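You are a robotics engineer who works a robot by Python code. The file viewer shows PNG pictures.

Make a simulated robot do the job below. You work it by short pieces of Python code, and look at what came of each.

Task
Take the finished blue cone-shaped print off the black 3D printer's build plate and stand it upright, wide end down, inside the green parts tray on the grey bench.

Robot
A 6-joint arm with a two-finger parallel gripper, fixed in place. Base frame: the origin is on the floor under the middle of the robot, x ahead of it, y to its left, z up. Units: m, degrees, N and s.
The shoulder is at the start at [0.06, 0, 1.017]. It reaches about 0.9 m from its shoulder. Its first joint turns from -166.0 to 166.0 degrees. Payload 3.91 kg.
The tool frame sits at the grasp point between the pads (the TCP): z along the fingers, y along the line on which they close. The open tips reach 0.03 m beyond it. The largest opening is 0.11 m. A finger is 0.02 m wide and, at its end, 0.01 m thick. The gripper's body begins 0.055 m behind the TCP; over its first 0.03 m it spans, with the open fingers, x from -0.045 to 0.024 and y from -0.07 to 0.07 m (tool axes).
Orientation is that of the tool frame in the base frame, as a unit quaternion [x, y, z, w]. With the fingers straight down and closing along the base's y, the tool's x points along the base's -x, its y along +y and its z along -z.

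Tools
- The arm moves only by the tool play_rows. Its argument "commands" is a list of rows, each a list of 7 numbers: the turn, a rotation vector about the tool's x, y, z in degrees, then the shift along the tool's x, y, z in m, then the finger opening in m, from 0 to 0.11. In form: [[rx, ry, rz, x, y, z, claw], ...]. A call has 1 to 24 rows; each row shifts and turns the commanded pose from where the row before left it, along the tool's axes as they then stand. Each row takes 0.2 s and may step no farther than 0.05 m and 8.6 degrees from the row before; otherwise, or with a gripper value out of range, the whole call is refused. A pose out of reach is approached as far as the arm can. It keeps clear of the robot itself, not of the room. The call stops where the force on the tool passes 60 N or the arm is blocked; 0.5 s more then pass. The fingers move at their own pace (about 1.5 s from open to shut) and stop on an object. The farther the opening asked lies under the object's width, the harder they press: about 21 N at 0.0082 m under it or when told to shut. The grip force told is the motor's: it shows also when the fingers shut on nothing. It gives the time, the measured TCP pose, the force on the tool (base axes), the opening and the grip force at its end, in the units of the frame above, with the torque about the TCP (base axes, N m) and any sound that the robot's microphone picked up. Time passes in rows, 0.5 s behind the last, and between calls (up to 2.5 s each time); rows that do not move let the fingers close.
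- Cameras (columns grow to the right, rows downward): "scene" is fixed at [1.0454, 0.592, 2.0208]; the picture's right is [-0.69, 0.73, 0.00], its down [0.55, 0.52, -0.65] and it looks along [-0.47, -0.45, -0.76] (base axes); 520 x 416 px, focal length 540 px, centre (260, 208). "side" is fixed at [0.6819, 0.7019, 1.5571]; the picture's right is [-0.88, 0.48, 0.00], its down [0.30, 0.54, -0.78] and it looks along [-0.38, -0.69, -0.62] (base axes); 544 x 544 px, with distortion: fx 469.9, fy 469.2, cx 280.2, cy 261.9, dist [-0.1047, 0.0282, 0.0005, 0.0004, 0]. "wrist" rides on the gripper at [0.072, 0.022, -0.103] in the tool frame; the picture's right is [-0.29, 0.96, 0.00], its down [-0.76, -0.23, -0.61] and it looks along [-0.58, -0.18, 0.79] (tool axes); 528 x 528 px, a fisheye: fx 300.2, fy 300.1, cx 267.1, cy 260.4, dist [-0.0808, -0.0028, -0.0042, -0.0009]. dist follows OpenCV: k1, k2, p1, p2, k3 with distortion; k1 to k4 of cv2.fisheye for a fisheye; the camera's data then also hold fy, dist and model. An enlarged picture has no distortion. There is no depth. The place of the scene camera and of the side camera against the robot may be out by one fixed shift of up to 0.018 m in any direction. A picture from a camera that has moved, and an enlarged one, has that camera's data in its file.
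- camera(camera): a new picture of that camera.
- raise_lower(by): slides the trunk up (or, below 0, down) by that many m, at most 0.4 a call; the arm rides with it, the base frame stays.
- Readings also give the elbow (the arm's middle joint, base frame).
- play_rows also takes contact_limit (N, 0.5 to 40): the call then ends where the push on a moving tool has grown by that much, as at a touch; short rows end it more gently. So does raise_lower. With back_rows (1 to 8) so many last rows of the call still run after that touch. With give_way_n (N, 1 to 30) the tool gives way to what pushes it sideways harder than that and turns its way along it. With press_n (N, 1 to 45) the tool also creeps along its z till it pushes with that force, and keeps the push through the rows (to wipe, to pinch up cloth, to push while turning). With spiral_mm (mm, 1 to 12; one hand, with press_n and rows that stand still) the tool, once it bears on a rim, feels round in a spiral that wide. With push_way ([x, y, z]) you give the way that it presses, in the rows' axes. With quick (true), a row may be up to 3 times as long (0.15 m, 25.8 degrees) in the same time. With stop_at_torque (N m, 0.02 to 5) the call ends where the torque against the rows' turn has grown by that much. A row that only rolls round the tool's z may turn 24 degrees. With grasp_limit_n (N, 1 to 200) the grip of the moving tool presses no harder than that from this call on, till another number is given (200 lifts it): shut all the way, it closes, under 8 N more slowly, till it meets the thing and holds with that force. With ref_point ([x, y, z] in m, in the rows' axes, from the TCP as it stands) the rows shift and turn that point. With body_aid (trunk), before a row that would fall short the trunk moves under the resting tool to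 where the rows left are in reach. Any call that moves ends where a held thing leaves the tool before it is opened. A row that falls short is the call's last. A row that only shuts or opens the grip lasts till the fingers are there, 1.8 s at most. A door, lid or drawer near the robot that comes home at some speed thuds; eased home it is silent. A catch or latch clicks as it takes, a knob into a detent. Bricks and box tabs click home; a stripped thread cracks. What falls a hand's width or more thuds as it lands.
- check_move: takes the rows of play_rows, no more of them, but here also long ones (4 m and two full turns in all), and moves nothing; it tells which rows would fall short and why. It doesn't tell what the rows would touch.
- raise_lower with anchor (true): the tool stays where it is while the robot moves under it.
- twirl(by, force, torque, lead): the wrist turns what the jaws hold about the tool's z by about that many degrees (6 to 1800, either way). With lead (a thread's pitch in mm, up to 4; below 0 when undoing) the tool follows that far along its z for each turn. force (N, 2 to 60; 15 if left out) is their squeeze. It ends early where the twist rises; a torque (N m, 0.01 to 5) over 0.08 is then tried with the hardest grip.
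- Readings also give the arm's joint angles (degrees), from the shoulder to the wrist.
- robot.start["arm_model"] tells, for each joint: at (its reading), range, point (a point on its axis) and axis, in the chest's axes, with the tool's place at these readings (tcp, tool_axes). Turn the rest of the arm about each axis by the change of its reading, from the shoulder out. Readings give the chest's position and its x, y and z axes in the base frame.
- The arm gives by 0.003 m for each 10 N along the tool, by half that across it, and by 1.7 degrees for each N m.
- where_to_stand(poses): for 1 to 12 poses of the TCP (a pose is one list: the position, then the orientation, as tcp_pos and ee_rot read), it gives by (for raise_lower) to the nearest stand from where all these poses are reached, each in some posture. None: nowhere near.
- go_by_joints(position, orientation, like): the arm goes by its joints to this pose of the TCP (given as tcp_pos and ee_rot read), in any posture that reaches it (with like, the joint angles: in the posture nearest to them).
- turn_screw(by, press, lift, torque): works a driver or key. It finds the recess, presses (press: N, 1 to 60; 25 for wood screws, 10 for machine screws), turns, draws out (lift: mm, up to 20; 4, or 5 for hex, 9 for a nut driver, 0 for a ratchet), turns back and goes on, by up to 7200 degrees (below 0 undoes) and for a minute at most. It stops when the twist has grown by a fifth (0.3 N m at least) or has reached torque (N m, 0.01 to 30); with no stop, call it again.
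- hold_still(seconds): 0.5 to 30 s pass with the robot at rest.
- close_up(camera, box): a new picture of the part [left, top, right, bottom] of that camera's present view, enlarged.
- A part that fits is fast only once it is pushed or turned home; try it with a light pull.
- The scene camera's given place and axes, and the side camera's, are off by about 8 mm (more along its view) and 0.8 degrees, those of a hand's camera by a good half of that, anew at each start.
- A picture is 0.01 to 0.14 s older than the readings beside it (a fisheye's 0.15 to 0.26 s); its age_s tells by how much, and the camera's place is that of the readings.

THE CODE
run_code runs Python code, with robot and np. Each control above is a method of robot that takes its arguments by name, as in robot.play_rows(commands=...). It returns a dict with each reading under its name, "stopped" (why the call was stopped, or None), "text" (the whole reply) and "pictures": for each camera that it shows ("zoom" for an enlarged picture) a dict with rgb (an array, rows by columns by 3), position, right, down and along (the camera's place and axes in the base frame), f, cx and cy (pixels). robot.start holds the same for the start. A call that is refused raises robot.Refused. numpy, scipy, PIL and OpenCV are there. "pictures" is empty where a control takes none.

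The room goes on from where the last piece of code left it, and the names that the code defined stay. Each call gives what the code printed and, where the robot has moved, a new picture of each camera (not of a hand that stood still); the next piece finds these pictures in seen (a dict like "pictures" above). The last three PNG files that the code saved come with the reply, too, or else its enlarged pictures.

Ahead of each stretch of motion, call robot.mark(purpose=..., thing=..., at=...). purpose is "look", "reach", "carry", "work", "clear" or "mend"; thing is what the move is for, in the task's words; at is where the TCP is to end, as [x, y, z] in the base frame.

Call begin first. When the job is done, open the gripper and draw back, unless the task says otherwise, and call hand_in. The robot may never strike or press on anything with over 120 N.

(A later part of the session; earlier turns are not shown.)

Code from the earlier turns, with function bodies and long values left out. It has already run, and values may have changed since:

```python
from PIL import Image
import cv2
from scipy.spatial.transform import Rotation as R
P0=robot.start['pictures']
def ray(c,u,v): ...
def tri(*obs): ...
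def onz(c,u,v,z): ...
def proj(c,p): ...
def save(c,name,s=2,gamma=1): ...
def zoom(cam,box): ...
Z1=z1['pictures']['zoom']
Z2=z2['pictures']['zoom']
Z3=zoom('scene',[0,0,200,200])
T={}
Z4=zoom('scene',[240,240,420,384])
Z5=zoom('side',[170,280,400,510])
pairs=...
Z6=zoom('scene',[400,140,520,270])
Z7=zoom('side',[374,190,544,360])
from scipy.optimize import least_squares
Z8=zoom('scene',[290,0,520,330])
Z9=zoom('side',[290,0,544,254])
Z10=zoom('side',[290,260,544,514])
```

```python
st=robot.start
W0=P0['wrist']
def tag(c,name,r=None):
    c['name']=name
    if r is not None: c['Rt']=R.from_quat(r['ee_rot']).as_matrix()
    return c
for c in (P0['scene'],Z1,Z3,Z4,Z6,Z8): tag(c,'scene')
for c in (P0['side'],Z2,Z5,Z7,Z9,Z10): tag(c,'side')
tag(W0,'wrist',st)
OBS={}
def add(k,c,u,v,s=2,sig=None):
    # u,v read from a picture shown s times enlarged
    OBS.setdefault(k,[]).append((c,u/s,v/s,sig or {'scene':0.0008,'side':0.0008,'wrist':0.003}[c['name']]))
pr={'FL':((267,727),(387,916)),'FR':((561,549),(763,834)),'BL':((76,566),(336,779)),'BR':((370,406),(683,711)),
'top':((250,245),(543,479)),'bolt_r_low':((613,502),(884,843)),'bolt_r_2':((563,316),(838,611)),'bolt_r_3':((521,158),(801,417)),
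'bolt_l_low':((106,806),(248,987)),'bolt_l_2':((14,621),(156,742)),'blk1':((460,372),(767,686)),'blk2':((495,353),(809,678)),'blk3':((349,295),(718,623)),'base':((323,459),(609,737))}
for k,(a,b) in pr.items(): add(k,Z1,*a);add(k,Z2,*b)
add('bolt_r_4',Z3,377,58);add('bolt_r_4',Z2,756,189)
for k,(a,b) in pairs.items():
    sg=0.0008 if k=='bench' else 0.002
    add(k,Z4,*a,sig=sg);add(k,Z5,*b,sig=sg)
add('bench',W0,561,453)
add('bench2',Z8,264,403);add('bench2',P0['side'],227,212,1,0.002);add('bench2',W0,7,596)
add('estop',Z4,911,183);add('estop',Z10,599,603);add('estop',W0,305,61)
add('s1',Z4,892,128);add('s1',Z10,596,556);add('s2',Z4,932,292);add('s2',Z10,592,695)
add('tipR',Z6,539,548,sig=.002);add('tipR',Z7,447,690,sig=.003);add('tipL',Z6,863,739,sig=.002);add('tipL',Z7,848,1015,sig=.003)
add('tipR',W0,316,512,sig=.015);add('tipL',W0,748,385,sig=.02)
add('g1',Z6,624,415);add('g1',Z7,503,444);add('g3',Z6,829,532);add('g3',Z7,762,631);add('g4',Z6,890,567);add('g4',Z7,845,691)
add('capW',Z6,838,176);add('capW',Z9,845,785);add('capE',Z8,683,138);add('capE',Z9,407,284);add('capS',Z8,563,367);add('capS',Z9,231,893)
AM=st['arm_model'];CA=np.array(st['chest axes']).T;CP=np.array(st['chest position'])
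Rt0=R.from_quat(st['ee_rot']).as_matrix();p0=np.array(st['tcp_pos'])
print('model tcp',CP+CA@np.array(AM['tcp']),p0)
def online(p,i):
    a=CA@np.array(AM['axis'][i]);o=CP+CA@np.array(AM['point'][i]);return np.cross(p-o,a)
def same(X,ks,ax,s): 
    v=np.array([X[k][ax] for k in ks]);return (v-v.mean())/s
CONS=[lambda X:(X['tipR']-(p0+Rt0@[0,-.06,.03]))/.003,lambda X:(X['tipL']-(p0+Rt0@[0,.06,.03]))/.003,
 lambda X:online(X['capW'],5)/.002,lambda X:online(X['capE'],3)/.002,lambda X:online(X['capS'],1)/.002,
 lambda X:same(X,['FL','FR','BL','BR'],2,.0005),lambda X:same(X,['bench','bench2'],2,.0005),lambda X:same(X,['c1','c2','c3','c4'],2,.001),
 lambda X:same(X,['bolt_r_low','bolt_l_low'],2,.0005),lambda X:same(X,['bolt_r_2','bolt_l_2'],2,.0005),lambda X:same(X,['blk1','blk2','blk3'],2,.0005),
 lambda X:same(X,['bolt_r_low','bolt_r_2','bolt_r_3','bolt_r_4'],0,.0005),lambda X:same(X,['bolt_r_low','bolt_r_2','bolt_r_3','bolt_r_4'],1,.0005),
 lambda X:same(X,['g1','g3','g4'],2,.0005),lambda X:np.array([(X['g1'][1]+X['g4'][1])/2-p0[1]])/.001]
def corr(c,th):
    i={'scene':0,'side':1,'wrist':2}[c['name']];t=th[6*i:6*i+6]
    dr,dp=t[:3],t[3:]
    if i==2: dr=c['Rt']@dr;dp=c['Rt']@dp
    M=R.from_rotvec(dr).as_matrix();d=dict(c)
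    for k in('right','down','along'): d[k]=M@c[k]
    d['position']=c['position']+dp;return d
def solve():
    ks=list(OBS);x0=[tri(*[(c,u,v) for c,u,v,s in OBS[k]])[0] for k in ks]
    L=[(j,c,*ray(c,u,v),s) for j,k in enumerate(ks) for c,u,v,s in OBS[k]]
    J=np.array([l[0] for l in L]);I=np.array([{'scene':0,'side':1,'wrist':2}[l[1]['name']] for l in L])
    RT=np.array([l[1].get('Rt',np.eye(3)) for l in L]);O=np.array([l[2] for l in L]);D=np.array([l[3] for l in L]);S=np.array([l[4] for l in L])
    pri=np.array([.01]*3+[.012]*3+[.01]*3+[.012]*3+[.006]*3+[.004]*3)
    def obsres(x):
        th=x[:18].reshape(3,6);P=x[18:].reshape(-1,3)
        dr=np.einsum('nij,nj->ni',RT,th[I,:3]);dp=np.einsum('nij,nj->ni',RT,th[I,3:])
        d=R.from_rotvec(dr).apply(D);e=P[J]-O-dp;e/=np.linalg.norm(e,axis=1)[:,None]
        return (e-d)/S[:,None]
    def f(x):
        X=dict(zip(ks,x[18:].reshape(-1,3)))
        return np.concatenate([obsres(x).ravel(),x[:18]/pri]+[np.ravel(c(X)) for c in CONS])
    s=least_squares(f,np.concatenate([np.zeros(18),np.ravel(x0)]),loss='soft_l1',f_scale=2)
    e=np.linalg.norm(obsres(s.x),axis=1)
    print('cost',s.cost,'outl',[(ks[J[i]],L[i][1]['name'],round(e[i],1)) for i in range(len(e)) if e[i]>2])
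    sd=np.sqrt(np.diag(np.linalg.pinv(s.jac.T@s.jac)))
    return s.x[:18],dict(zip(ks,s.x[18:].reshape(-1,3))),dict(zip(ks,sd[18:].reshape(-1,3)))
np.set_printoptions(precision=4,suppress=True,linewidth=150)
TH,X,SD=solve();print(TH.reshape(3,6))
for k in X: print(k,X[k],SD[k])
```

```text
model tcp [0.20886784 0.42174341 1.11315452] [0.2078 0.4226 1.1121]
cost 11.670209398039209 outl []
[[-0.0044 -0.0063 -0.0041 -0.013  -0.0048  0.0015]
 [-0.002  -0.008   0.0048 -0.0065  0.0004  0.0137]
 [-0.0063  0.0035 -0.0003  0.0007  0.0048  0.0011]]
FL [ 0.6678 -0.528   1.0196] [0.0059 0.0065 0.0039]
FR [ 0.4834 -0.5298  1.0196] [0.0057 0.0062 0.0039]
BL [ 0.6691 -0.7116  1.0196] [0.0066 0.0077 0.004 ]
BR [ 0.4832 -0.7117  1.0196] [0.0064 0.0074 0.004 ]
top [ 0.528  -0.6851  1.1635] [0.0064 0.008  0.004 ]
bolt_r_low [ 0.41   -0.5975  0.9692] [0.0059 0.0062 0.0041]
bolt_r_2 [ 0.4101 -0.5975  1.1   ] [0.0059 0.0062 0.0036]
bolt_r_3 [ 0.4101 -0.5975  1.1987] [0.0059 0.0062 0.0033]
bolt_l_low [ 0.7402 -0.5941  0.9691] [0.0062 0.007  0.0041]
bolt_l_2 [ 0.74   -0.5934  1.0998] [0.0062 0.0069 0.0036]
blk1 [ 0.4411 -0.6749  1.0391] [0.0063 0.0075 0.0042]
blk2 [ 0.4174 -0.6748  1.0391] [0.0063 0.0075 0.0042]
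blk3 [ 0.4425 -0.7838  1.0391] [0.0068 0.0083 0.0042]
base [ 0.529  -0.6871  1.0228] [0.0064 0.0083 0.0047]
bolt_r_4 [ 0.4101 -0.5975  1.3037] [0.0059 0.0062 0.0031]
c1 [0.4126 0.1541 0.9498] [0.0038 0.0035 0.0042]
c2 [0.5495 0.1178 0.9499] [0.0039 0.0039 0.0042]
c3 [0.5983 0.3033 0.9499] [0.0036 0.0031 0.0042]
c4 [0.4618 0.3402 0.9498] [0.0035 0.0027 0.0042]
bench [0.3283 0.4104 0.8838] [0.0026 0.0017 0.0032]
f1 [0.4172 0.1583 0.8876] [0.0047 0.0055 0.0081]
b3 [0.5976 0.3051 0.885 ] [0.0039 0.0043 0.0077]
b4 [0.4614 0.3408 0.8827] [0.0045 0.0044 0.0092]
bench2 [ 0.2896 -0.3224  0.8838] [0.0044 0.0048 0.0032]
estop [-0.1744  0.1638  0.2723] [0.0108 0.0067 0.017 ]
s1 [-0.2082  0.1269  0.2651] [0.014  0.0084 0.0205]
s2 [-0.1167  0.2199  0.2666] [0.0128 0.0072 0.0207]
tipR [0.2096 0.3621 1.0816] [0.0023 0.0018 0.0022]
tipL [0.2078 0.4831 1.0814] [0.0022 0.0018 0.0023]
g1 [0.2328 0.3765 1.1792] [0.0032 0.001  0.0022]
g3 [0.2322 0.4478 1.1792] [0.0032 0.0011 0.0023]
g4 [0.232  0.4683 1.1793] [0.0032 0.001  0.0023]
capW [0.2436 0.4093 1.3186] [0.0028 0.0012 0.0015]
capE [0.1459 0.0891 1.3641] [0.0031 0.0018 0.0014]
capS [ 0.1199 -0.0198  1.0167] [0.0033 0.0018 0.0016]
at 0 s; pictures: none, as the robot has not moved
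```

```python
def ony(c,u,v,y):
    o,d=ray(c,u,v); return (o+d*(y-o[1])/d[1]).round(4)
C2=corr(Z2,TH);C1=corr(Z1,TH)
for n,(u,v) in {'barbot':(400,253),'barbot r':(715,215),'chamfer':(745,230),'post in':(808,560),'post in low':(858,850),'left in':(100,560),'bartop':(760,158)}.items(): print(n,ony(C2,u/2,v/2,-0.597))
ax=np.array([0.528,-0.686])
def axd(c,u,v,ax):
    o,d=ray(c,u,v);t=((ax-o[:2])@d[:2])/(d[:2]@d[:2]);p=o+t*d;return round(float(np.cross(d[:2]/np.linalg.norm(d[:2]),p[:2]-ax)),4),round(p[2],4)
for u,v in [(507,490),(582,480),(528,575),(604,565),(549,660),(626,645),(541,735),(677,730)]: print(axd(C2,u/2,v/2,ax))
print('nozzle',tri((C1,112/2,232/2),(C2,418/2,425/2)),'fan',tri((C1,217/2,210/2),(C2,507/2,420/2)), 'rodend',tri((C1,157/2,172/2),(C2,428/2,349/2)), 'bearing',tri((C1,367/2,82/2),(C2,708/2,352/2)))
print('laptop corner',tri((corr(Z8,TH),176/2,322/2),(corr(P0['side'],TH),202,173)))
pts=np.array(AM['point']);axs=np.array(AM['axis']);at=np.array(AM['at']);rng=np.array(AM['range'])
def fk(q,dz=0,allp=False):
    M=np.eye(3);t=np.zeros(3);out=[]
    for i in range(7):
        out.append(CP+[0,0,dz]+CA@(M@pts[i]+t))
        if i==2: continue
        Ri=R.from_rotvec(axs[i]/np.linalg.norm(axs[i])*np.radians(q[i]-at[i])).as_matrix()
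        t=t+M@(pts[i]-Ri@pts[i]);M=M@Ri
    p=CP+[0,0,dz]+CA@(M@np.array(AM['tcp'])+t);Rm=CA@M@np.array(AM['tool_axes']).T
    return (p,Rm,np.array(out)) if allp else (p,Rm)
idx=[0,1,3,4,5,6]
def ik(p,Rm,q0,dz=0):
    def f(x):
        q=np.zeros(7);q[idx]=x;a,b=fk(q,dz)
        return np.concatenate([a-p,0.3*R.from_matrix(b@Rm.T).as_rotvec()])
    s=least_squares(f,np.clip(np.array(q0,float)[idx],rng[idx,0]+.01,rng[idx,1]-.01),bounds=(rng[idx,0],rng[idx,1]),xtol=1e-12,ftol=1e-12,gtol=1e-14)
    q=np.zeros(7);q[idx]=s.x;return q,np.linalg.norm(s.fun)
def ori(head,pitch):
    h,p=np.radians([head,pitch]);z=np.array([np.cos(h)*np.cos(p),np.sin(h)*np.cos(p),-np.sin(p)]);x=np.array([np.cos(h)*np.sin(p),np.sin(h)*np.sin(p),np.cos(p)])
    return np.stack([x,np.cross(z,x),z],1)
for dz in (0,.1):
  for head in(-90,-85,-80):
    for pitch in(10,15,20,25):
        q,e=ik(np.array([.528,-.686,1.12]),ori(head,pitch),[47,60,0,30,60,40,0],dz);print(dz,head,pitch,q.round(0),round(e,4))
```

```text
barbot [ 0.5729 -0.597   1.2949]
barbot r [ 0.4317 -0.597   1.2948]
chamfer [ 0.4192 -0.597   1.2869]
post in [ 0.4205 -0.597   1.1296]
post in low [ 0.4247 -0.597   0.9687]
left in [ 0.7342 -0.597   1.1841]
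bartop [ 0.4058 -0.597   1.3166]
(0.0187, np.float64(1.1599))
(-0.0185, np.float64(1.1602))
(0.0197, np.float64(1.116))
(-0.0188, np.float64(1.1159))
(0.0207, np.float64(1.0703))
(-0.0197, np.float64(1.0723))
(0.0349, np.float64(1.0306))
(-0.0351, np.float64(1.0217))
nozzle (array([ 0.5804, -0.7134,  1.1884]), [0.0031, 0.0031]) fan (array([ 0.5396, -0.6783,  1.1953]), [0.0012, 0.0012]) rodend (array([ 0.5676, -0.6639,  1.2369]), [0.0006, 0.0006]) bearing (array([ 0.4303, -0.7017,  1.2081]), [0.0006, 0.0006])
laptop corner (array([ 0.313 , -0.4403,  0.9557]), [0.0004, 0.0004])
0 -90 10 [ 46.  72.   0.  14. 108. -46.  74.] 0.0
0 -90 15 [ 46.  73.   0.   8. 119. -49.  64.] 0.0
0 -90 20 [ 47.  75.   0.   2. 127. -54.  56.] 0.0026
0 -90 25 [ 47.  74.   0.   2. 133. -56.  51.] 0.0105
0 -85 10 [ 47.  68.   0.  22. 107. -39.  76.] 0.0
0 -85 15 [ 47.  68.   0.  17. 118. -42.  66.] 0.0
0 -85 20 [ 48.  70.   0.  11. 129. -47.  55.] 0.0
0 -85 25 [ 48.  73.   0.   2. 137. -53.  46.] 0.0018
0 -80 10 [ 48.  65.   0.  27. 106. -32.  78.] 0.0
0 -80 15 [ 49.  65.   0.  23. 119. -35.  65.] 0.0
0 -80 20 [ 49.  67.   0.  18. 131. -40.  54.] 0.0
0 -80 25 [ 49.  69.   0.  10. 140. -47.  44.] 0.0
0.1 -90 10 [ 46.  76.   0.  23.  96. -43.  92.] 0.0
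0.1 -90 15 [ 46.  76.   0.  20. 106. -44.  83.] 0.0
0.1 -90 20 [ 47.  76.   0.  17. 116. -46.  73.] 0.0
0.1 -90 25 [ 47.  77.   0.  11. 126. -49.  64.] 0.0
0.1 -85 10 [ 47.  73.   0.  29.  91. -37.  96.] 0.0
0.1 -85 15 [ 47.  72.   0.  27. 103. -37.  85.] 0.0
0.1 -85 20 [ 48.  72.   0.  23. 115. -39.  74.] 0.0
0.1 -85 25 [ 48.  73.   0.  19. 126. -42.  63.] 0.0
0.1 -80 10 [ 48.  71.   0.  34.  86. -31. 101.] 0.0
0.1 -80 15 [ 49.  70.   0.  31. 100. -31.  87.] 0.0
0.1 -80 20 [ 49.  70.   0.  28. 114. -32.  74.] 0.0
0.1 -80 25 [ 49.  71.   0.  24. 127. -36.  61.] 0.0
at 0 s; pictures: none, as the robot has not moved
```

```python
C6,C7=corr(Z6,TH),corr(Z7,TH)
for n,a,b in [('boxlow',(770,558),(648,648)),('boxtop',(785,482),(690,520)),('bodycorner',(955,492),(946,565)),('bodycorner2',(637,322),(530,294)),('carriage',(1006,541),(1054,700)),('pin',(738,551),(616,634))]:
    print(n,Rt0.T@(tri((C6,a[0]/2,a[1]/2),(C7,b[0]/2,b[1]/2))[0]-p0))
def mkrows(poses,claws,start):
    p,M=start;rows=[]
    for (q,N),c in zip(poses,np.broadcast_to(claws,len(poses))):
        rows.append([*map(float,np.degrees(R.from_matrix(M.T@N).as_rotvec())),*map(float,M.T@(q-p)),float(c)]);p,M=q,N
    return rows
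def bez(ctrl,n=400):
    from math import comb
    ctrl=np.array(ctrl,float);k=len(ctrl)-1;t=np.linspace(0,1,n)[:,None]
    return sum(comb(k,i)*t**i*(1-t)**(k-i)*ctrl[i] for i in range(k+1))
def along(curve,s):
    L=np.r_[0,np.cumsum(np.linalg.norm(np.diff(curve,axis=0),axis=1))]
    return np.stack([np.interp(s*L[-1],L,curve[:,i]) for i in range(3)],1)
def ease(n,a=2,b=2):
    w=np.ones(n)
    for i in range(a): w[i]=(i+1)/(a+1)
    for i in range(b): w[-1-i]=(i+1)/(b+1)
    return np.cumsum(w)/w.sum()
def slerp(A,B,s): return A@R.from_rotvec(s*R.from_matrix(A.T@B).as_rotvec()).as_matrix()
RG=ori(-81,15)
pre=np.array([0.506,-0.535,1.142])
s=ease(24,2,2)
PP=along(bez([p0,[0.44,0.25,1.13],[0.465,-0.2,1.16],pre]),s)
poses=[(p,slerp(Rt0,RG,t)) for p,t in zip(PP,s)]
rows=mkrows(poses,[0.11]*12+[0.078]*12,(p0,Rt0))
q=at.copy()
for (p,M),r in zip(poses,rows):
    q,e=ik(p,M,q);print(p,q.round(0),round(e,4),round(np.linalg.norm(r[:3]),1),round(np.linalg.norm(r[3:6]),4))
print(robot.check_move(commands=rows)['text'])
G=np.array([.5275,-.683,1.132])
print(robot.where_to_stand(poses=[[*map(float,p),*map(float,R.from_matrix(M).as_quat())] for p,M in [(G,RG),(G+[0,-.005,.014],RG),([.505,.229,1.003],ori(-25,15))]])['text'])
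```

```text
boxlow [-0.046   0.0165 -0.0658]
boxtop [-0.0368  0.0094 -0.0901]
bodycorner [-0.0171  0.0509 -0.1016]
bodycorner2 [-0.018  -0.0554 -0.0993]
carriage [ 0.0103  0.067  -0.0668]
pin [-0.0443  0.007  -0.0607]
[0.2201 0.4131 1.1131] [-69.  23.   0.  70.   0.  89.  67.] 0.0 1.8 0.0156
[0.2434 0.3925 1.1151] [-65.  22.   0.  70.   1.  91.  61.] 0.0 3.6 0.0312
[0.2753 0.3584 1.1182] [-59.  22.   0.  70.   1.  95.  51.] 0.0 5.4 0.0467
[0.3034 0.3212 1.1213] [-53.  22.   0.  70.  -0.  99.  42.] 0.0 5.4 0.0468
[0.3282 0.2817 1.1244] [-48.  22.   0.  71.  -3. 103.  32.] 0.0 5.4 0.0468
[0.35   0.2404 1.1273] [-43.  21.   0.  71.  -6. 106.  23.] 0.0 5.4 0.0468
[0.369  0.1978 1.1302] [-38.  21.   0.  72.  -9. 108.  13.] 0.0 5.4 0.0468
[0.3858 0.1542 1.1329] [-33.  21.   0.  73. -14. 109.   4.] 0.0 5.4 0.0468
[0.4005 0.1099 1.1354] [-28.  21.   0.  74. -19. 110.  -6.] 0.0 5.4 0.0468
[0.4135 0.0651 1.1377] [-23.  21.   0.  75. -24. 109. -15.] 0.0 5.4 0.0468
[0.4251 0.0198 1.1399] [-18.  21.   0.  76. -30. 107. -24.] 0.0 5.4 0.0468
[ 0.4353 -0.0258  1.1418] [-14.  21.   0.  77. -35. 105. -32.] 0.0 5.4 0.0468
[ 0.4445 -0.0716  1.1434] [ -9.  21.   0.  77. -40. 101. -40.] 0.0 5.4 0.0468
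[ 0.4527 -0.1176  1.1448] [ -4.  21.   0.  78. -45.  97. -47.] 0.0 5.4 0.0468
[ 0.4602 -0.1638  1.146 ] [  1.  22.   0.  79. -50.  92. -54.] 0.0 5.4 0.0468
[ 0.467  -0.2101  1.1468] [  6.  23.   0.  79. -55.  86. -59.] 0.0 5.4 0.0468
[ 0.4732 -0.2564  1.1474] [ 11.  24.   0.  79. -59.  80. -65.] 0.0 5.4 0.0468
[ 0.4791 -0.3028  1.1476] [ 16.  26.   0.  78. -63.  74. -69.] 0.0 5.4 0.0468
[ 0.4846 -0.3493  1.1474] [ 21.  28.   0.  77. -68.  67. -73.] 0.0 5.4 0.0468
[ 0.4899 -0.3957  1.1468] [ 26.  31.   0.  75. -72.  60. -76.] 0.0 5.4 0.0468
[ 0.4952 -0.4422  1.1457] [ 31.  34.   0.  72. -76.  53. -79.] 0.0 5.4 0.0468
[ 0.5005 -0.4886  1.1442] [ 35.  37.   0.  68. -80.  47. -82.] 0.0 5.4 0.0468
[ 0.5041 -0.5195  1.1428] [ 38.  40.   0.  65. -83.  42. -84.] 0.0 3.6 0.0312
[ 0.506 -0.535  1.142] [ 39.  41.   0.  63. -84.  40. -85.] 0.0 1.8 0.0156
every row is in reach
by: 0.1
at 0 s; pictures: scene, wrist, side
```

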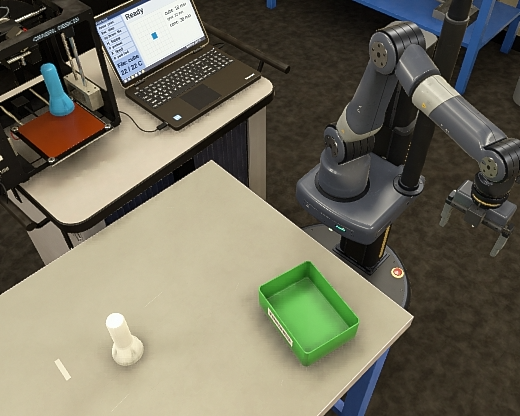

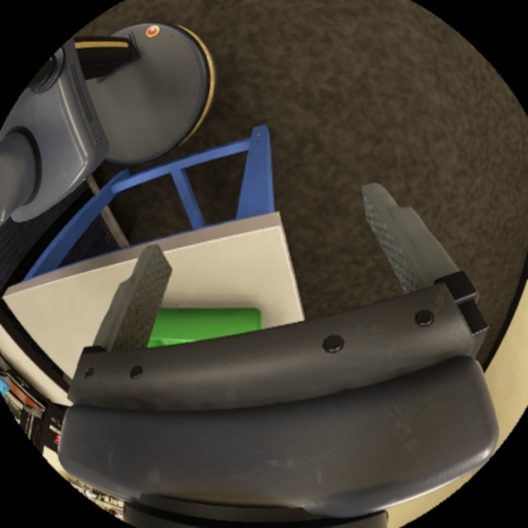

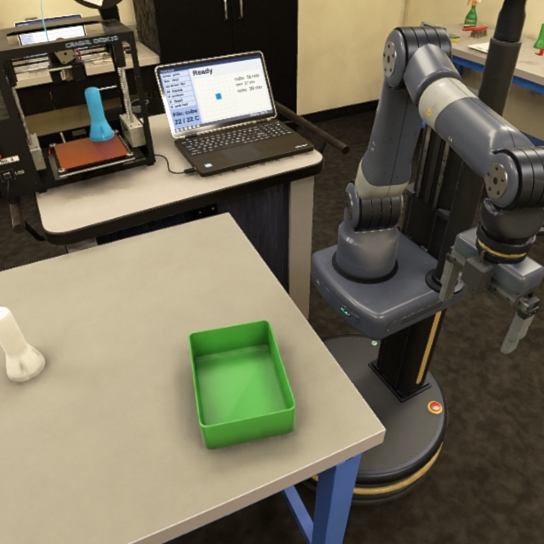

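```python
for ext in (0,0.005,0.01,0.015):
    ch=poses[3::4]+[(G+[0,-ext,0],RG),(G+[0,-ext,.012],RG)]
    print(ext,robot.check_move(commands=mkrows(ch,0.078,(p0,Rt0)))['text'])
def wts(ps): return robot.where_to_stand(poses=[[*map(float,p),*map(float,R.from_matrix(M).as_quat())] for p,M in ps])['text']
print(wts([(G,RG)]),wts([(G+[0,-.005,.014],RG)]),wts([([.505,.229,1.003],ori(-25,15))]))
for dz in (0,.1):
  print(ik(G,RG,q,dz),ik(G+[0,-.005,.014],RG,q,dz))
  for h in (-40,-25,-10,5): print(h,ik(np.array([.505,.229,1.003]),ori(h,15),[-40,30,0,100,-120,80,-50],dz))
```

```text
0 every row is in reach
0.005 every row is in reach
0.01 every row is in reach
0.015 every row is in reach
by: 0.1 by: 0.1 by: 0.0
(array([  48.2349,   65.0226,    0.    ,   21.9952,  -60.075 ,   37.0753, -116.3578]), np.float64(5.337059645112902e-16)) (array([  48.5247,   66.1868,    0.    ,   17.3505,  -56.0551,   38.6724, -121.4184]), np.float64(4.275577687957221e-16))
-40 (array([-50.5941,  43.4936,   0.    ,  88.0451, -78.2926,  80.5392, -49.3558]), np.float64(3.5449239161312725e-16))
-25 (array([-49.7231,  38.099 ,   0.    ,  98.7119, -90.5318,  68.7092, -45.1137]), np.float64(2.442038725539569e-16))
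-10 (array([ -46.5516,   33.3893,    0.    ,  107.9105, -107.4883,   57.6536,  -38.1254]), np.float64(5.167629528824961e-16))
5 (array([ -40.5575,   29.7709,    0.    ,  114.8762, -131.187 ,   48.2505,  -26.7963]), np.float64(9.756136224591312e-17))
(array([ 48.2354,  69.0478,   0.    ,  31.2859, -78.2251,  32.257 , -94.3966]), np.float64(2.927746233992393e-16)) (array([ 48.5251,  69.0965,   0.    ,  28.7346, -74.3339,  32.5728, -99.0594]), np.float64(4.504356656325241e-16))
-40 (array([-50.5944,  56.1079,   0.    ,  87.5501, -80.5259,  78.303 , -37.2371]), np.float64(1.9567044457586578e-16))
-25 (array([-49.7227,  52.2532,   0.    ,  98.1957, -95.7628,  69.4618, -30.5309]), np.float64(1.6814220604757477e-16))
-10 (array([ -46.5502,   49.3388,    0.    ,  107.3579, -115.6459,   63.3566,  -21.6664]), np.float64(3.7972019343902536e-16))
5 (array([ -40.5554,   47.5016,    0.    ,  114.281 , -139.8578,   60.5562,  -12.0437]), np.float64(7.89672016433614e-16))
at 0 s; pictures: scene, wrist, side
```

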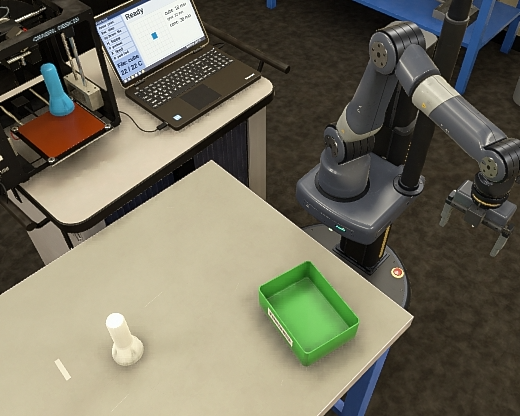

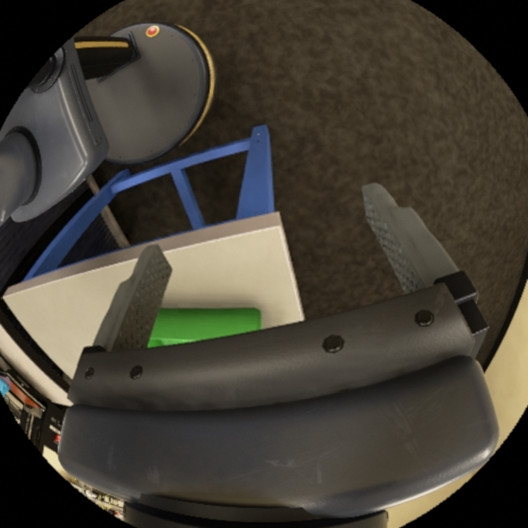

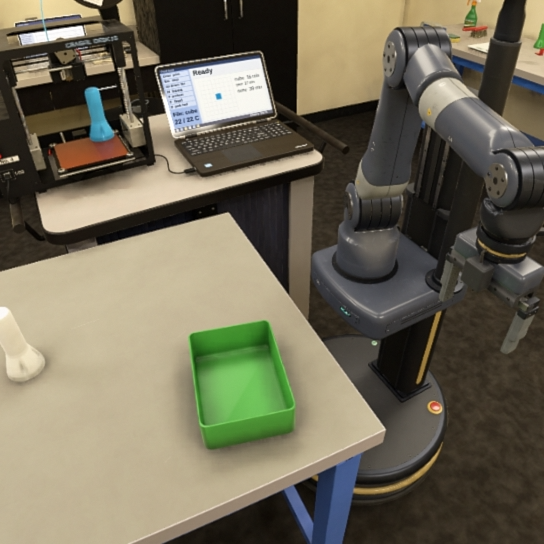

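```python
robot.mark(purpose='reach',thing='blue cone-shaped print',at=G.tolist())
r1=robot.play_rows(commands=rows);print(r1['text']);CUR=poses[-1]
```

```text
time_s: 6.0
tcp_pos: [0.5053, -0.5373, 1.1397]
ee_rot: [0.604, -0.515, 0.463, 0.395]
force: [0.6, -0.1, 0.2]
ft_torque: [-0.03, 0.01, -0.01]
finger_gap: 0.0782
gripper_force: 0.0
joint angles: [39.5, 41.6, 0.0, 63.2, -84.0, 40.0, -84.9]
elbow: [0.2301, -0.1397, 1.3096]
joints allow a turn about the tool's z of: [250.0, -80.0]
trunk travel left (down, up): [-0.457, 0.133]
chest position: [-0.0, -0.0004, 1.0175]
chest axes: [[1.0, 0.0, -0.0007], [0.0, 1.0, 0.0004], [0.0007, -0.0004, 1.0]]
at 6 s; pictures: scene, wrist, side
```

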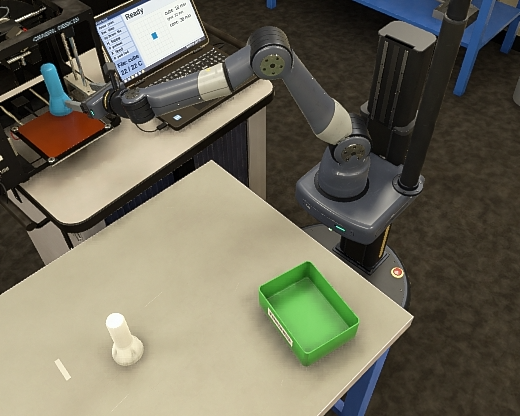

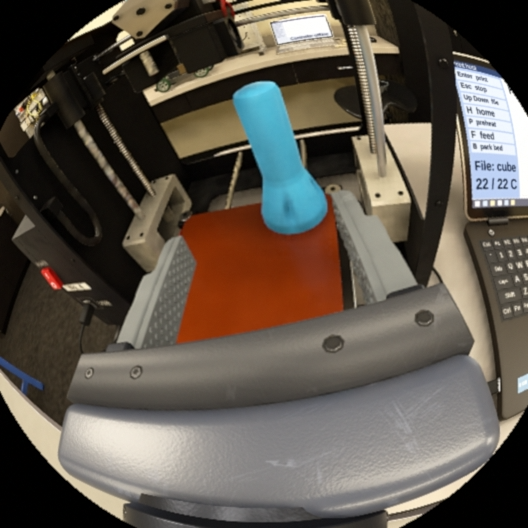

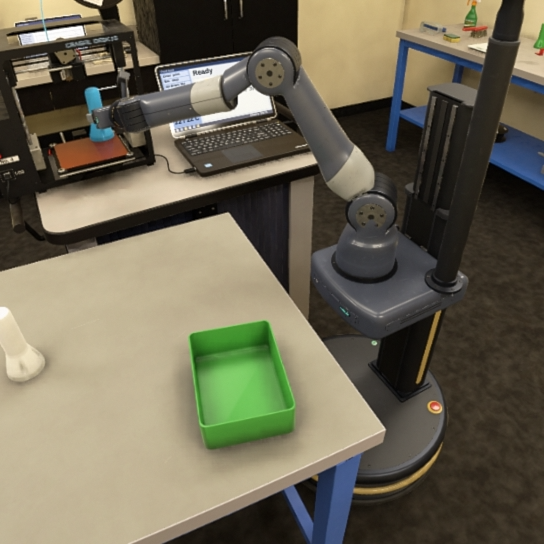

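```python
W1=tag(seen['wrist'],'wrist',r1)
Za=tag(zoom('scene',[30,50,160,154]),'scene');Zb=tag(zoom('side',[60,50,170,160]),'side')
save(Za,'a.png',2,.6);save(Zb,'b.png',2,.6);save(W1,'c.png',2,.7)
for k in ('top','base','blk1','blk2','blk3','BR','BL','bolt_r_2','bolt_r_3'): print(k,proj(corr(W1,TH),X[k])*2)
```

```text
top [[479.2266 186.0637]]
base [[566.6696 423.9603]]
blk1 [[734.8564 395.6375]]
blk2 [[781.1889 391.1785]]
blk3 [[700.4456 280.7151]]
BR [[650.6586 385.6082]]
BL [[354.5032 436.5478]]
bolt_r_2 [[852.1027 410.4178]]
bolt_r_3 [[855.65   124.9623]]
at 6 s; pictures: a.png, b.png, c.png
```

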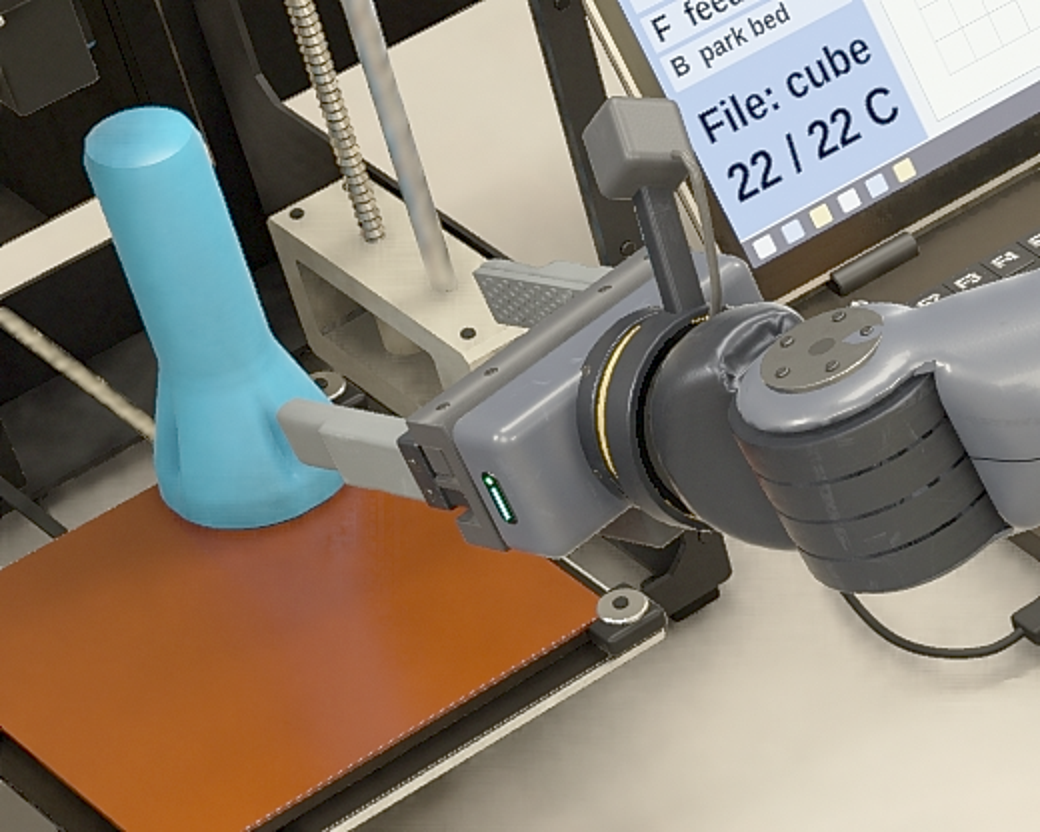

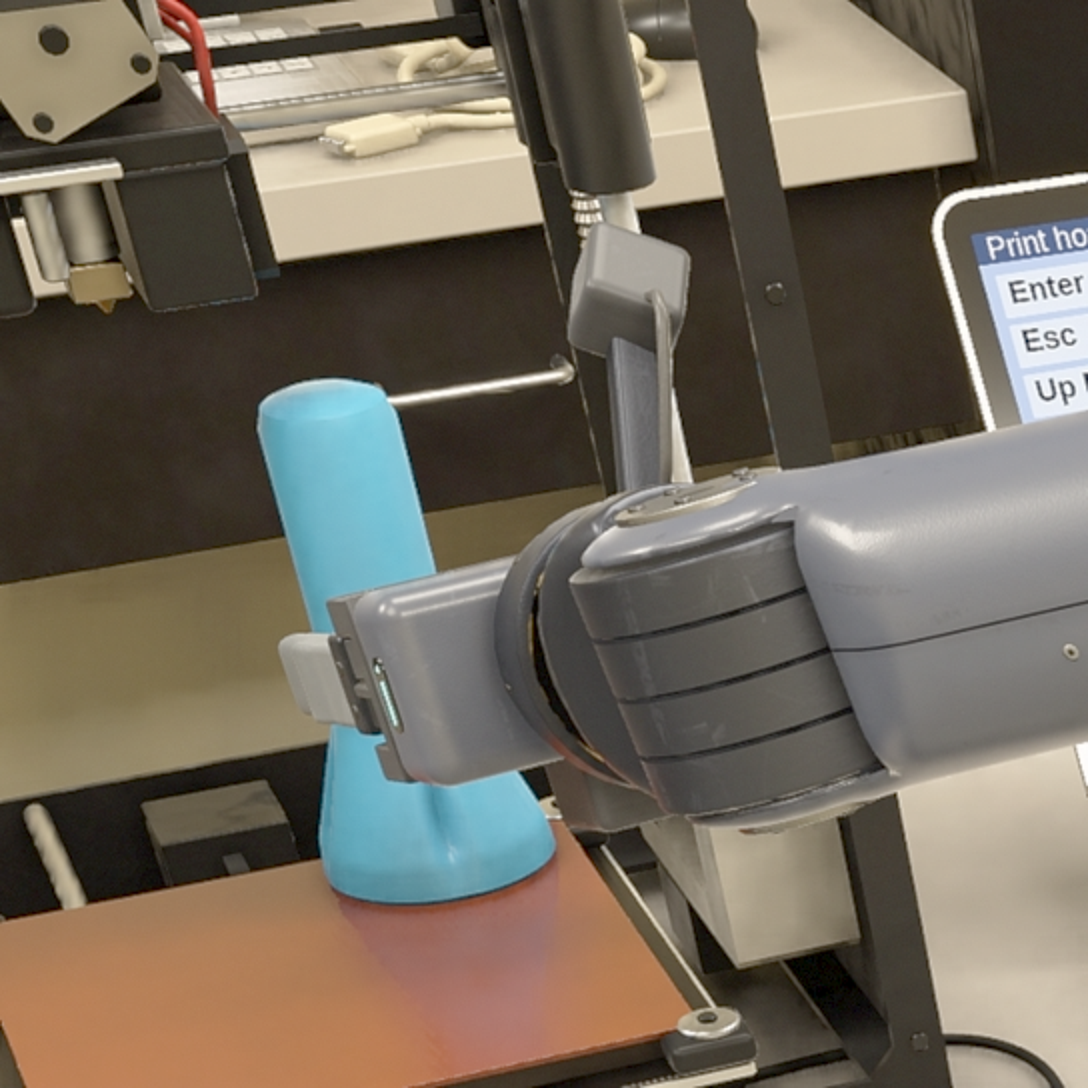

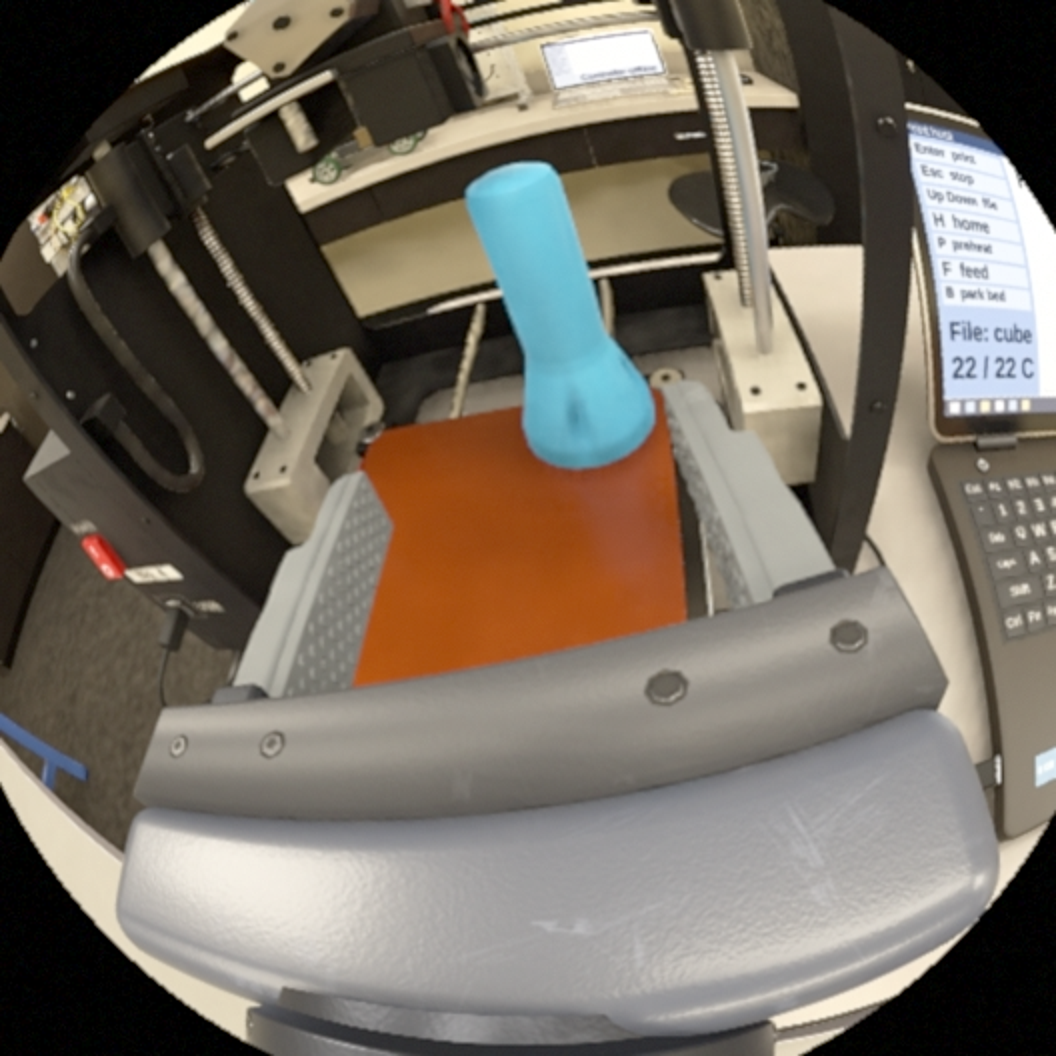

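```python
for k,uv in {'top':(512,181),'blk1':(756,390),'blk2':(801,387),'blk3':(719,277),'BR':(667,378),'bolt_r_2':(878,407),'bolt_r_3':(887,124)}.items(): add(k,W1,*uv)
add('base',W1,589,417,sig=.008)
add('e1',Zb,54,39);add('e1',W1,281,22);add('e2',Zb,141,64);add('e2',W1,337,13);add('e3',Zb,43,122);add('e3',W1,279,67)
add('h1',Za,443,406);add('h1',W1,178,746);add('h2',Za,490,371);add('h2',W1,272,744);add('h3',Za,605,288);add('h3',W1,666,688)
add('capW1',Za,821,346)
add('tA',Za,288,420,sig=.002);add('tA',Zb,297,655,sig=.002)
Rt1=W1['Rt'];p1=np.array(r1['tcp_pos'])
tl=lambda X,k:Rt1.T@(X[k]-p1)
t0=lambda X,k:Rt0.T@(X[k]-p0)
CONS+= [lambda X:(tl(X,'h1')-[.0235,-.046,-.067])/[.002,.001,.002],lambda X:(tl(X,'h2')-[.0235,-.0254,-.067])/[.002,.001,.002],lambda X:(tl(X,'h3')-[.0235,.0254,-.067])/[.002,.001,.002],
 lambda X:(tl(X,'tA')-[0,-.044,.03])/.002,lambda X:np.array([tl(X,'capW1')[2]+.205])/.002]
TH,X,SD=solve();print(TH.reshape(3,6))
for k in X: print(k,X[k],SD[k])
print([tl(X,k) for k in('h1','h2','h3','tA','capW1')])
Ca,Cb,C1,C2,CW=[corr(c,TH) for c in(Za,Zb,Z1,Z2,W1)]
print('camtop',tri((Ca,612/2,99/2),(Cb,598/2,225/2)),tri((Ca,675/2,102/2),(Cb,686/2,252/2)))
yf=X['bolt_r_2'][1]
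for n,(u,v) in {'barbot':(400,253),'barbot r':(715,215),'chamfer':(745,230),'post in':(808,560)}.items(): print(n,ony(C2,u/2,v/2,yf))
print('post',ony(CW,863/2,280/2,yf))
print('fan',tri((Ca,97/2,82/2),(Cb,255/2,297/2),(CW,452/2,116/2)),tri((Ca,22/2,118/2),(Cb,152/2,310/2),(CW,378/2,147/2)))
```

```text
cost 18.558374222638772 outl []
[[-0.0062 -0.0073 -0.0112 -0.0171 -0.0094 -0.0005]
 [-0.003  -0.0088 -0.0028 -0.008  -0.0034  0.0126]
 [-0.0062  0.003   0.0064  0.0017  0.0057 -0.0005]]
FL [ 0.6574 -0.5296  1.0209] [0.0012 0.003  0.0019]
FR [ 0.4734 -0.5298  1.021 ] [0.0014 0.0029 0.0019]
BL [ 0.6573 -0.7133  1.0209] [0.0015 0.0035 0.0019]
BR [ 0.4724 -0.7131  1.021 ] [0.0013 0.0029 0.0019]
top [ 0.5154 -0.6895  1.162 ] [0.0011 0.0028 0.0016]
bolt_r_low [ 0.3997 -0.5962  0.9709] [0.0012 0.0021 0.0019]
bolt_r_2 [ 0.3998 -0.5962  1.1013] [0.0011 0.002  0.0018]
bolt_r_3 [ 0.3996 -0.5961  1.2007] [0.0011 0.0021 0.0013]
bolt_l_low [ 0.7292 -0.5961  0.9708] [0.0013 0.0032 0.002 ]
bolt_l_2 [ 0.7288 -0.5954  1.1011] [0.0013 0.0034 0.0018]
blk1 [ 0.4297 -0.6757  1.0399] [0.0012 0.0029 0.0021]
blk2 [ 0.4063 -0.6748  1.0399] [0.0013 0.0029 0.0021]
blk3 [ 0.4301 -0.7844  1.0399] [0.0014 0.0039 0.0021]
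base [ 0.5173 -0.6887  1.0235] [0.0014 0.004  0.0026]
bolt_r_4 [ 0.3997 -0.5962  1.3046] [0.0012 0.0021 0.0015]
c1 [0.4082 0.1533 0.951 ] [0.0028 0.0032 0.0039]
c2 [0.5444 0.116  0.9511] [0.0024 0.0033 0.0039]
c3 [0.5944 0.3008 0.9511] [0.0024 0.0025 0.0039]
c4 [0.4587 0.3386 0.951 ] [0.0027 0.0023 0.0039]
bench [0.3269 0.4099 0.8861] [0.0016 0.0012 0.0022]
f1 [0.4128 0.1573 0.8888] [0.0039 0.0052 0.0078]
b3 [0.5938 0.3024 0.8864] [0.0028 0.0038 0.0075]
b4 [0.4583 0.3391 0.8839] [0.004  0.0042 0.009 ]
bench2 [ 0.2827 -0.3206  0.8862] [0.0019 0.0028 0.0022]
estop [-0.1775  0.1659  0.273 ] [0.0083 0.0059 0.014 ]
s1 [-0.2132  0.1284  0.2635] [0.0118 0.0076 0.0178]
s2 [-0.121   0.2207  0.265 ] [0.011  0.0066 0.0181]
tipR [0.2084 0.3625 1.0824] [0.0018 0.0016 0.0021]
tipL [0.2073 0.4833 1.0822] [0.002  0.0016 0.0022]
g1 [0.2306 0.3768 1.1795] [0.0026 0.001  0.0021]
g3 [0.2306 0.4479 1.1795] [0.0026 0.001  0.0022]
g4 [0.2306 0.4684 1.1795] [0.0026 0.0009 0.0022]
capW [0.2418 0.4097 1.3186] [0.0023 0.0012 0.0015]
capE [0.1413 0.091  1.3639] [0.0019 0.0013 0.0012]
capS [ 0.1147 -0.0182  1.0171] [0.0017 0.0013 0.0014]
e1 [ 0.5629 -0.6646  1.2733] [0.0013 0.0026 0.0013]
e2 [ 0.543  -0.6653  1.2641] [0.0013 0.0029 0.0013]
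e3 [ 0.5716 -0.6649  1.2531] [0.0014 0.0026 0.0013]
h1 [ 0.5415 -0.4721  1.1791] [0.0008 0.001  0.0011]
h2 [ 0.5211 -0.4755  1.1789] [0.0007 0.001  0.0012]
h3 [ 0.4714 -0.4834  1.1793] [0.0007 0.0011 0.0014]
capW1 [ 0.4777 -0.3508  1.228 ] [0.002  0.0019 0.0022]
tA [ 0.5538 -0.5597  1.1335] [0.0015 0.0019 0.0018]
[array([ 0.0228, -0.046 , -0.0669]), array([ 0.0227, -0.0254, -0.0667]), array([ 0.0231,  0.025 , -0.0669]), array([ 0.0018, -0.0443,  0.0303]), array([ 0.0363, -0.0022, -0.205 ])]
camtop (array([ 0.4696, -0.4508,  1.2635]), [0.0001, 0.0001]) (array([ 0.451 , -0.447 ,  1.2551]), [0.0003, 0.0003])
barbot [ 0.562  -0.5962  1.2959]
barbot r [ 0.421  -0.5962  1.2955]
chamfer [ 0.4086 -0.5962  1.2875]
post in [ 0.4101 -0.5962  1.1306]
post [ 0.4092 -0.5962  1.1515]
fan (array([ 0.5272, -0.6794,  1.1974]), [0.0022, 0.0011, 0.003]) (array([ 0.5564, -0.6772,  1.1977]), [0.0009, 0.0005, 0.0005])
at 6 s; pictures: none, as the robot has not moved
```

```python
G=np.array([.516,-.6865,1.133])
robot.mark(purpose='reach',thing='blue cone-shaped print',at=G.tolist())
ps=[(CUR[0]+(G-CUR[0])*t,RG) for t in ease(7,1,3)]
r2=robot.play_rows(commands=mkrows(ps,0.078,CUR));print(r2['text']);CUR=ps[-1]
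```

```text
time_s: 7.8
tcp_pos: [0.5165, -0.6884, 1.1301]
ee_rot: [0.605, -0.515, 0.462, 0.394]
force: [0.6, 0.1, 0.6]
ft_torque: [-0.05, 0.02, 0.0]
finger_gap: 0.0782
gripper_force: 0.0
joint angles: [49.2, 63.5, 0.0, 24.9, -60.8, 35.5, -115.3]
elbow: [0.266, -0.2418, 1.2066]
joints allow a turn about the tool's z of: [280.0, -50.0]
trunk travel left (down, up): [-0.457, 0.133]
chest position: [0.0001, -0.0009, 1.0175]
chest axes: [[1.0, 0.0, -0.0008], [0.0, 1.0, 0.0009], [0.0008, -0.0009, 1.0]]
at 8 s; pictures: scene, wrist, side
```

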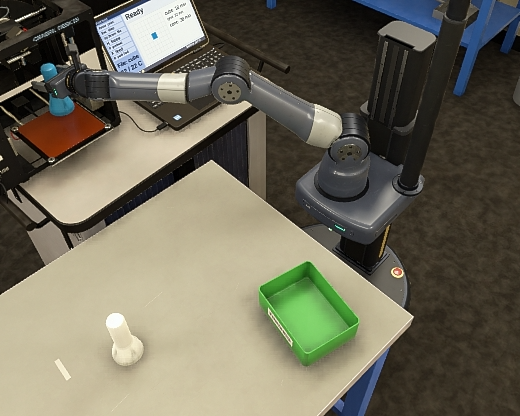

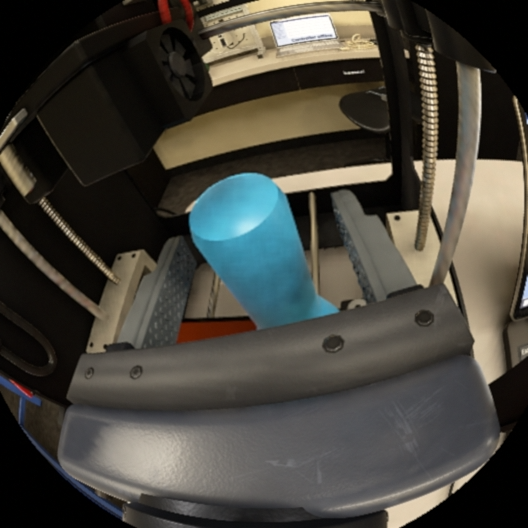

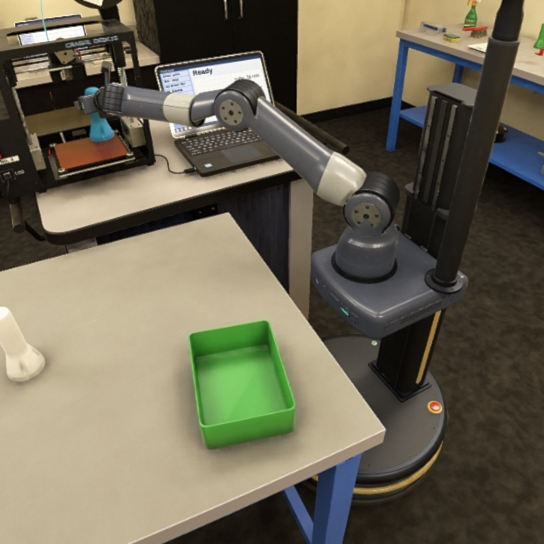

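```python
W2=tag(seen['wrist'],'wrist',r2);CW2=corr(W2,TH)
tp=tri((CW2,235,205),(CW,256,90.5),(Ca,140/2,139/2));print(tp, W2['Rt'].T@(tp[0]-r2['tcp_pos']))
im=cv2.resize(W2['rgb'],None,fx=2,fy=2,interpolation=cv2.INTER_CUBIC)
a=np.linspace(0,2*np.pi,40)
for z,r in((1.159,.0185),(1.13,.019),(1.08,.02)):
    for u,v in proj(CW2,np.stack([.5165+r*np.cos(a),-.6884+r*np.sin(a),z+0*a],1))*2: cv2.circle(im,(int(u),int(v)),2,(255,0,0),-1)
Image.fromarray(im).save('a.png')
save(zoom('scene',[10,30,140,134]),'b.png',2,.6)
```

```text
(array([ 0.5151, -0.6928,  1.1599]), [0.001, 0.001, 0.0]) [ 0.0298  0.0021 -0.0038]
at 8 s; pictures: a.png, b.png
```

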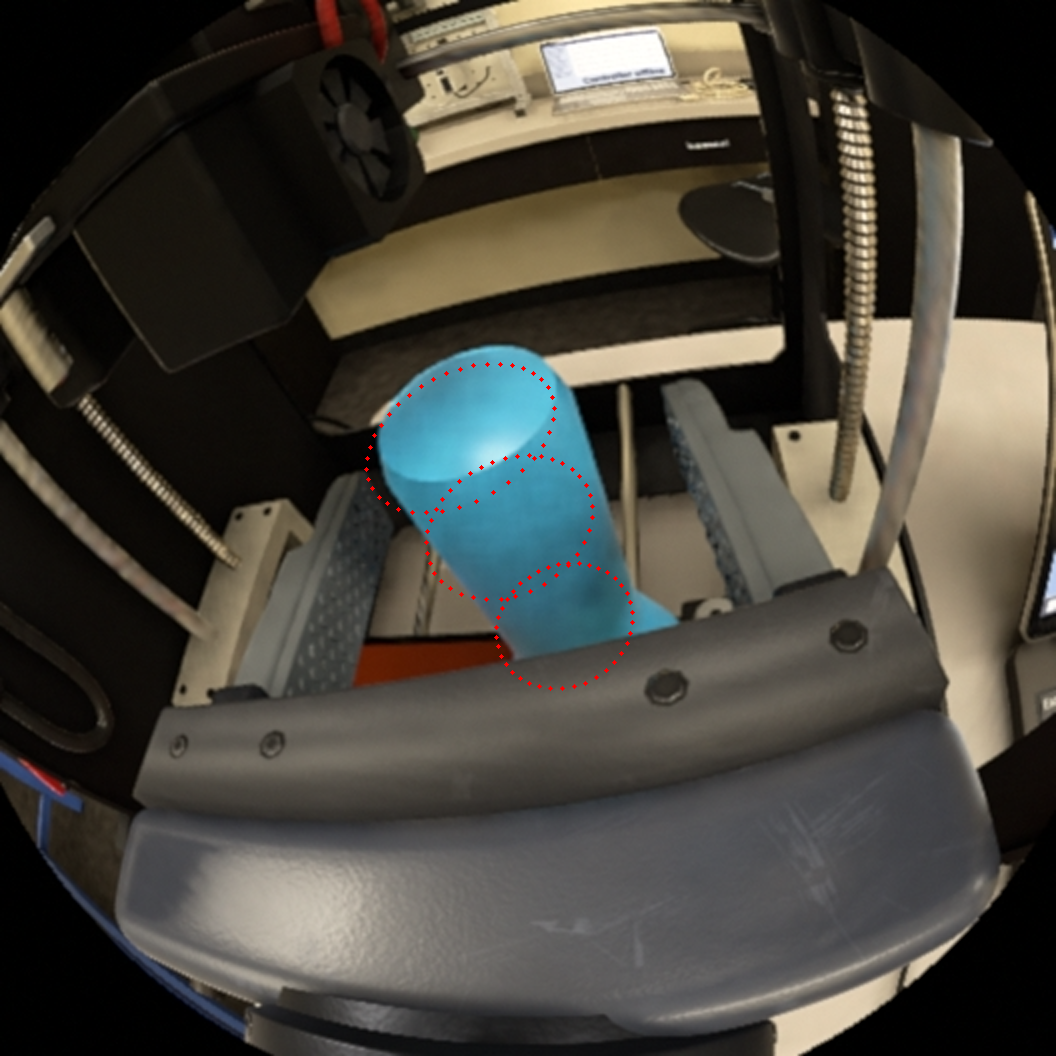

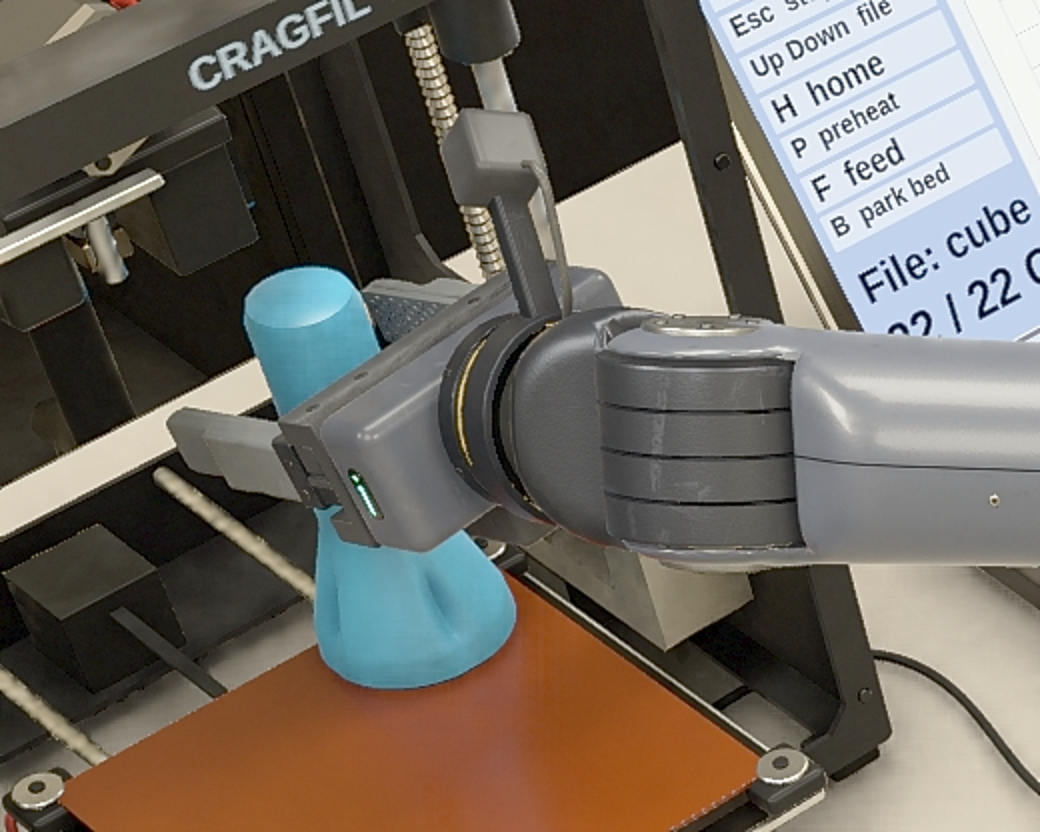

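```python
r3=robot.play_rows(commands=[[0,0,0,0,0.001,0,0.06],[0,0,0,0,0,0,0.0]]);print(r3['text'])
CUR=(CUR[0]+RG@[0,.001,0],RG)
if 0.03<r3['finger_gap']<0.045 and not r3['stopped']:
    L=CUR[0]+[0,0,.012]
    robot.mark(purpose='carry',thing='blue cone-shaped print',at=[.501,.227,1.002])
    ps=[(CUR[0]+(L-CUR[0])*t,RG) for t in (.25,.5,.75,1)]
    r4=robot.play_rows(commands=mkrows(ps,0.0,CUR),contact_limit=20);print(r4['text'])
    if not r4['stopped']: CUR=ps[-1]
save(zoom('scene',[10,30,140,134]),'b.png',2,.6);save(zoom('side',[60,50,170,160]),'a.png',2,.6)
```

```text
time_s: 8.9
tcp_pos: [0.5149, -0.6869, 1.1301]
ee_rot: [0.605, -0.515, 0.461, 0.395]
force: [-0.2, 0.9, 0.8]
ft_torque: [-0.02, 0.01, 0.01]
finger_gap: 0.0377
gripper_force: 20.8
joint angles: [49.3, 63.3, 0.0, 25.3, -60.9, 35.4, -115.3]
elbow: [0.2629, -0.238, 1.2071]
joints allow a turn about the tool's z of: [280.0, -50.0]
trunk travel left (down, up): [-0.457, 0.133]
chest position: [0.0001, -0.0008, 1.0175]
chest axes: [[1.0, 0.0, -0.0008], [0.0, 1.0, 0.0008], [0.0008, -0.0008, 1.0]]
time_s: 10.1
tcp_pos: [0.5152, -0.6888, 1.1418]
ee_rot: [0.605, -0.515, 0.461, 0.394]
force: [-0.1, -0.1, -0.3]
ft_torque: [-0.01, 0.01, -0.01]
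finger_gap: 0.0377
gripper_force: 21.0
joint angles: [49.3, 63.2, 0.0, 23.3, -58.3, 36.5, -118.4]
elbow: [0.2655, -0.2347, 1.208]
joints allow a turn about the tool's z of: [290.0, -50.0]
trunk travel left (down, up): [-0.457, 0.133]
chest position: [0.0001, -0.0009, 1.0175]
chest axes: [[1.0, 0.0, -0.0008], [0.0, 1.0, 0.0009], [0.0008, -0.0009, 1.0]]
at 10 s; pictures: scene, wrist, side, b.png, a.png
```

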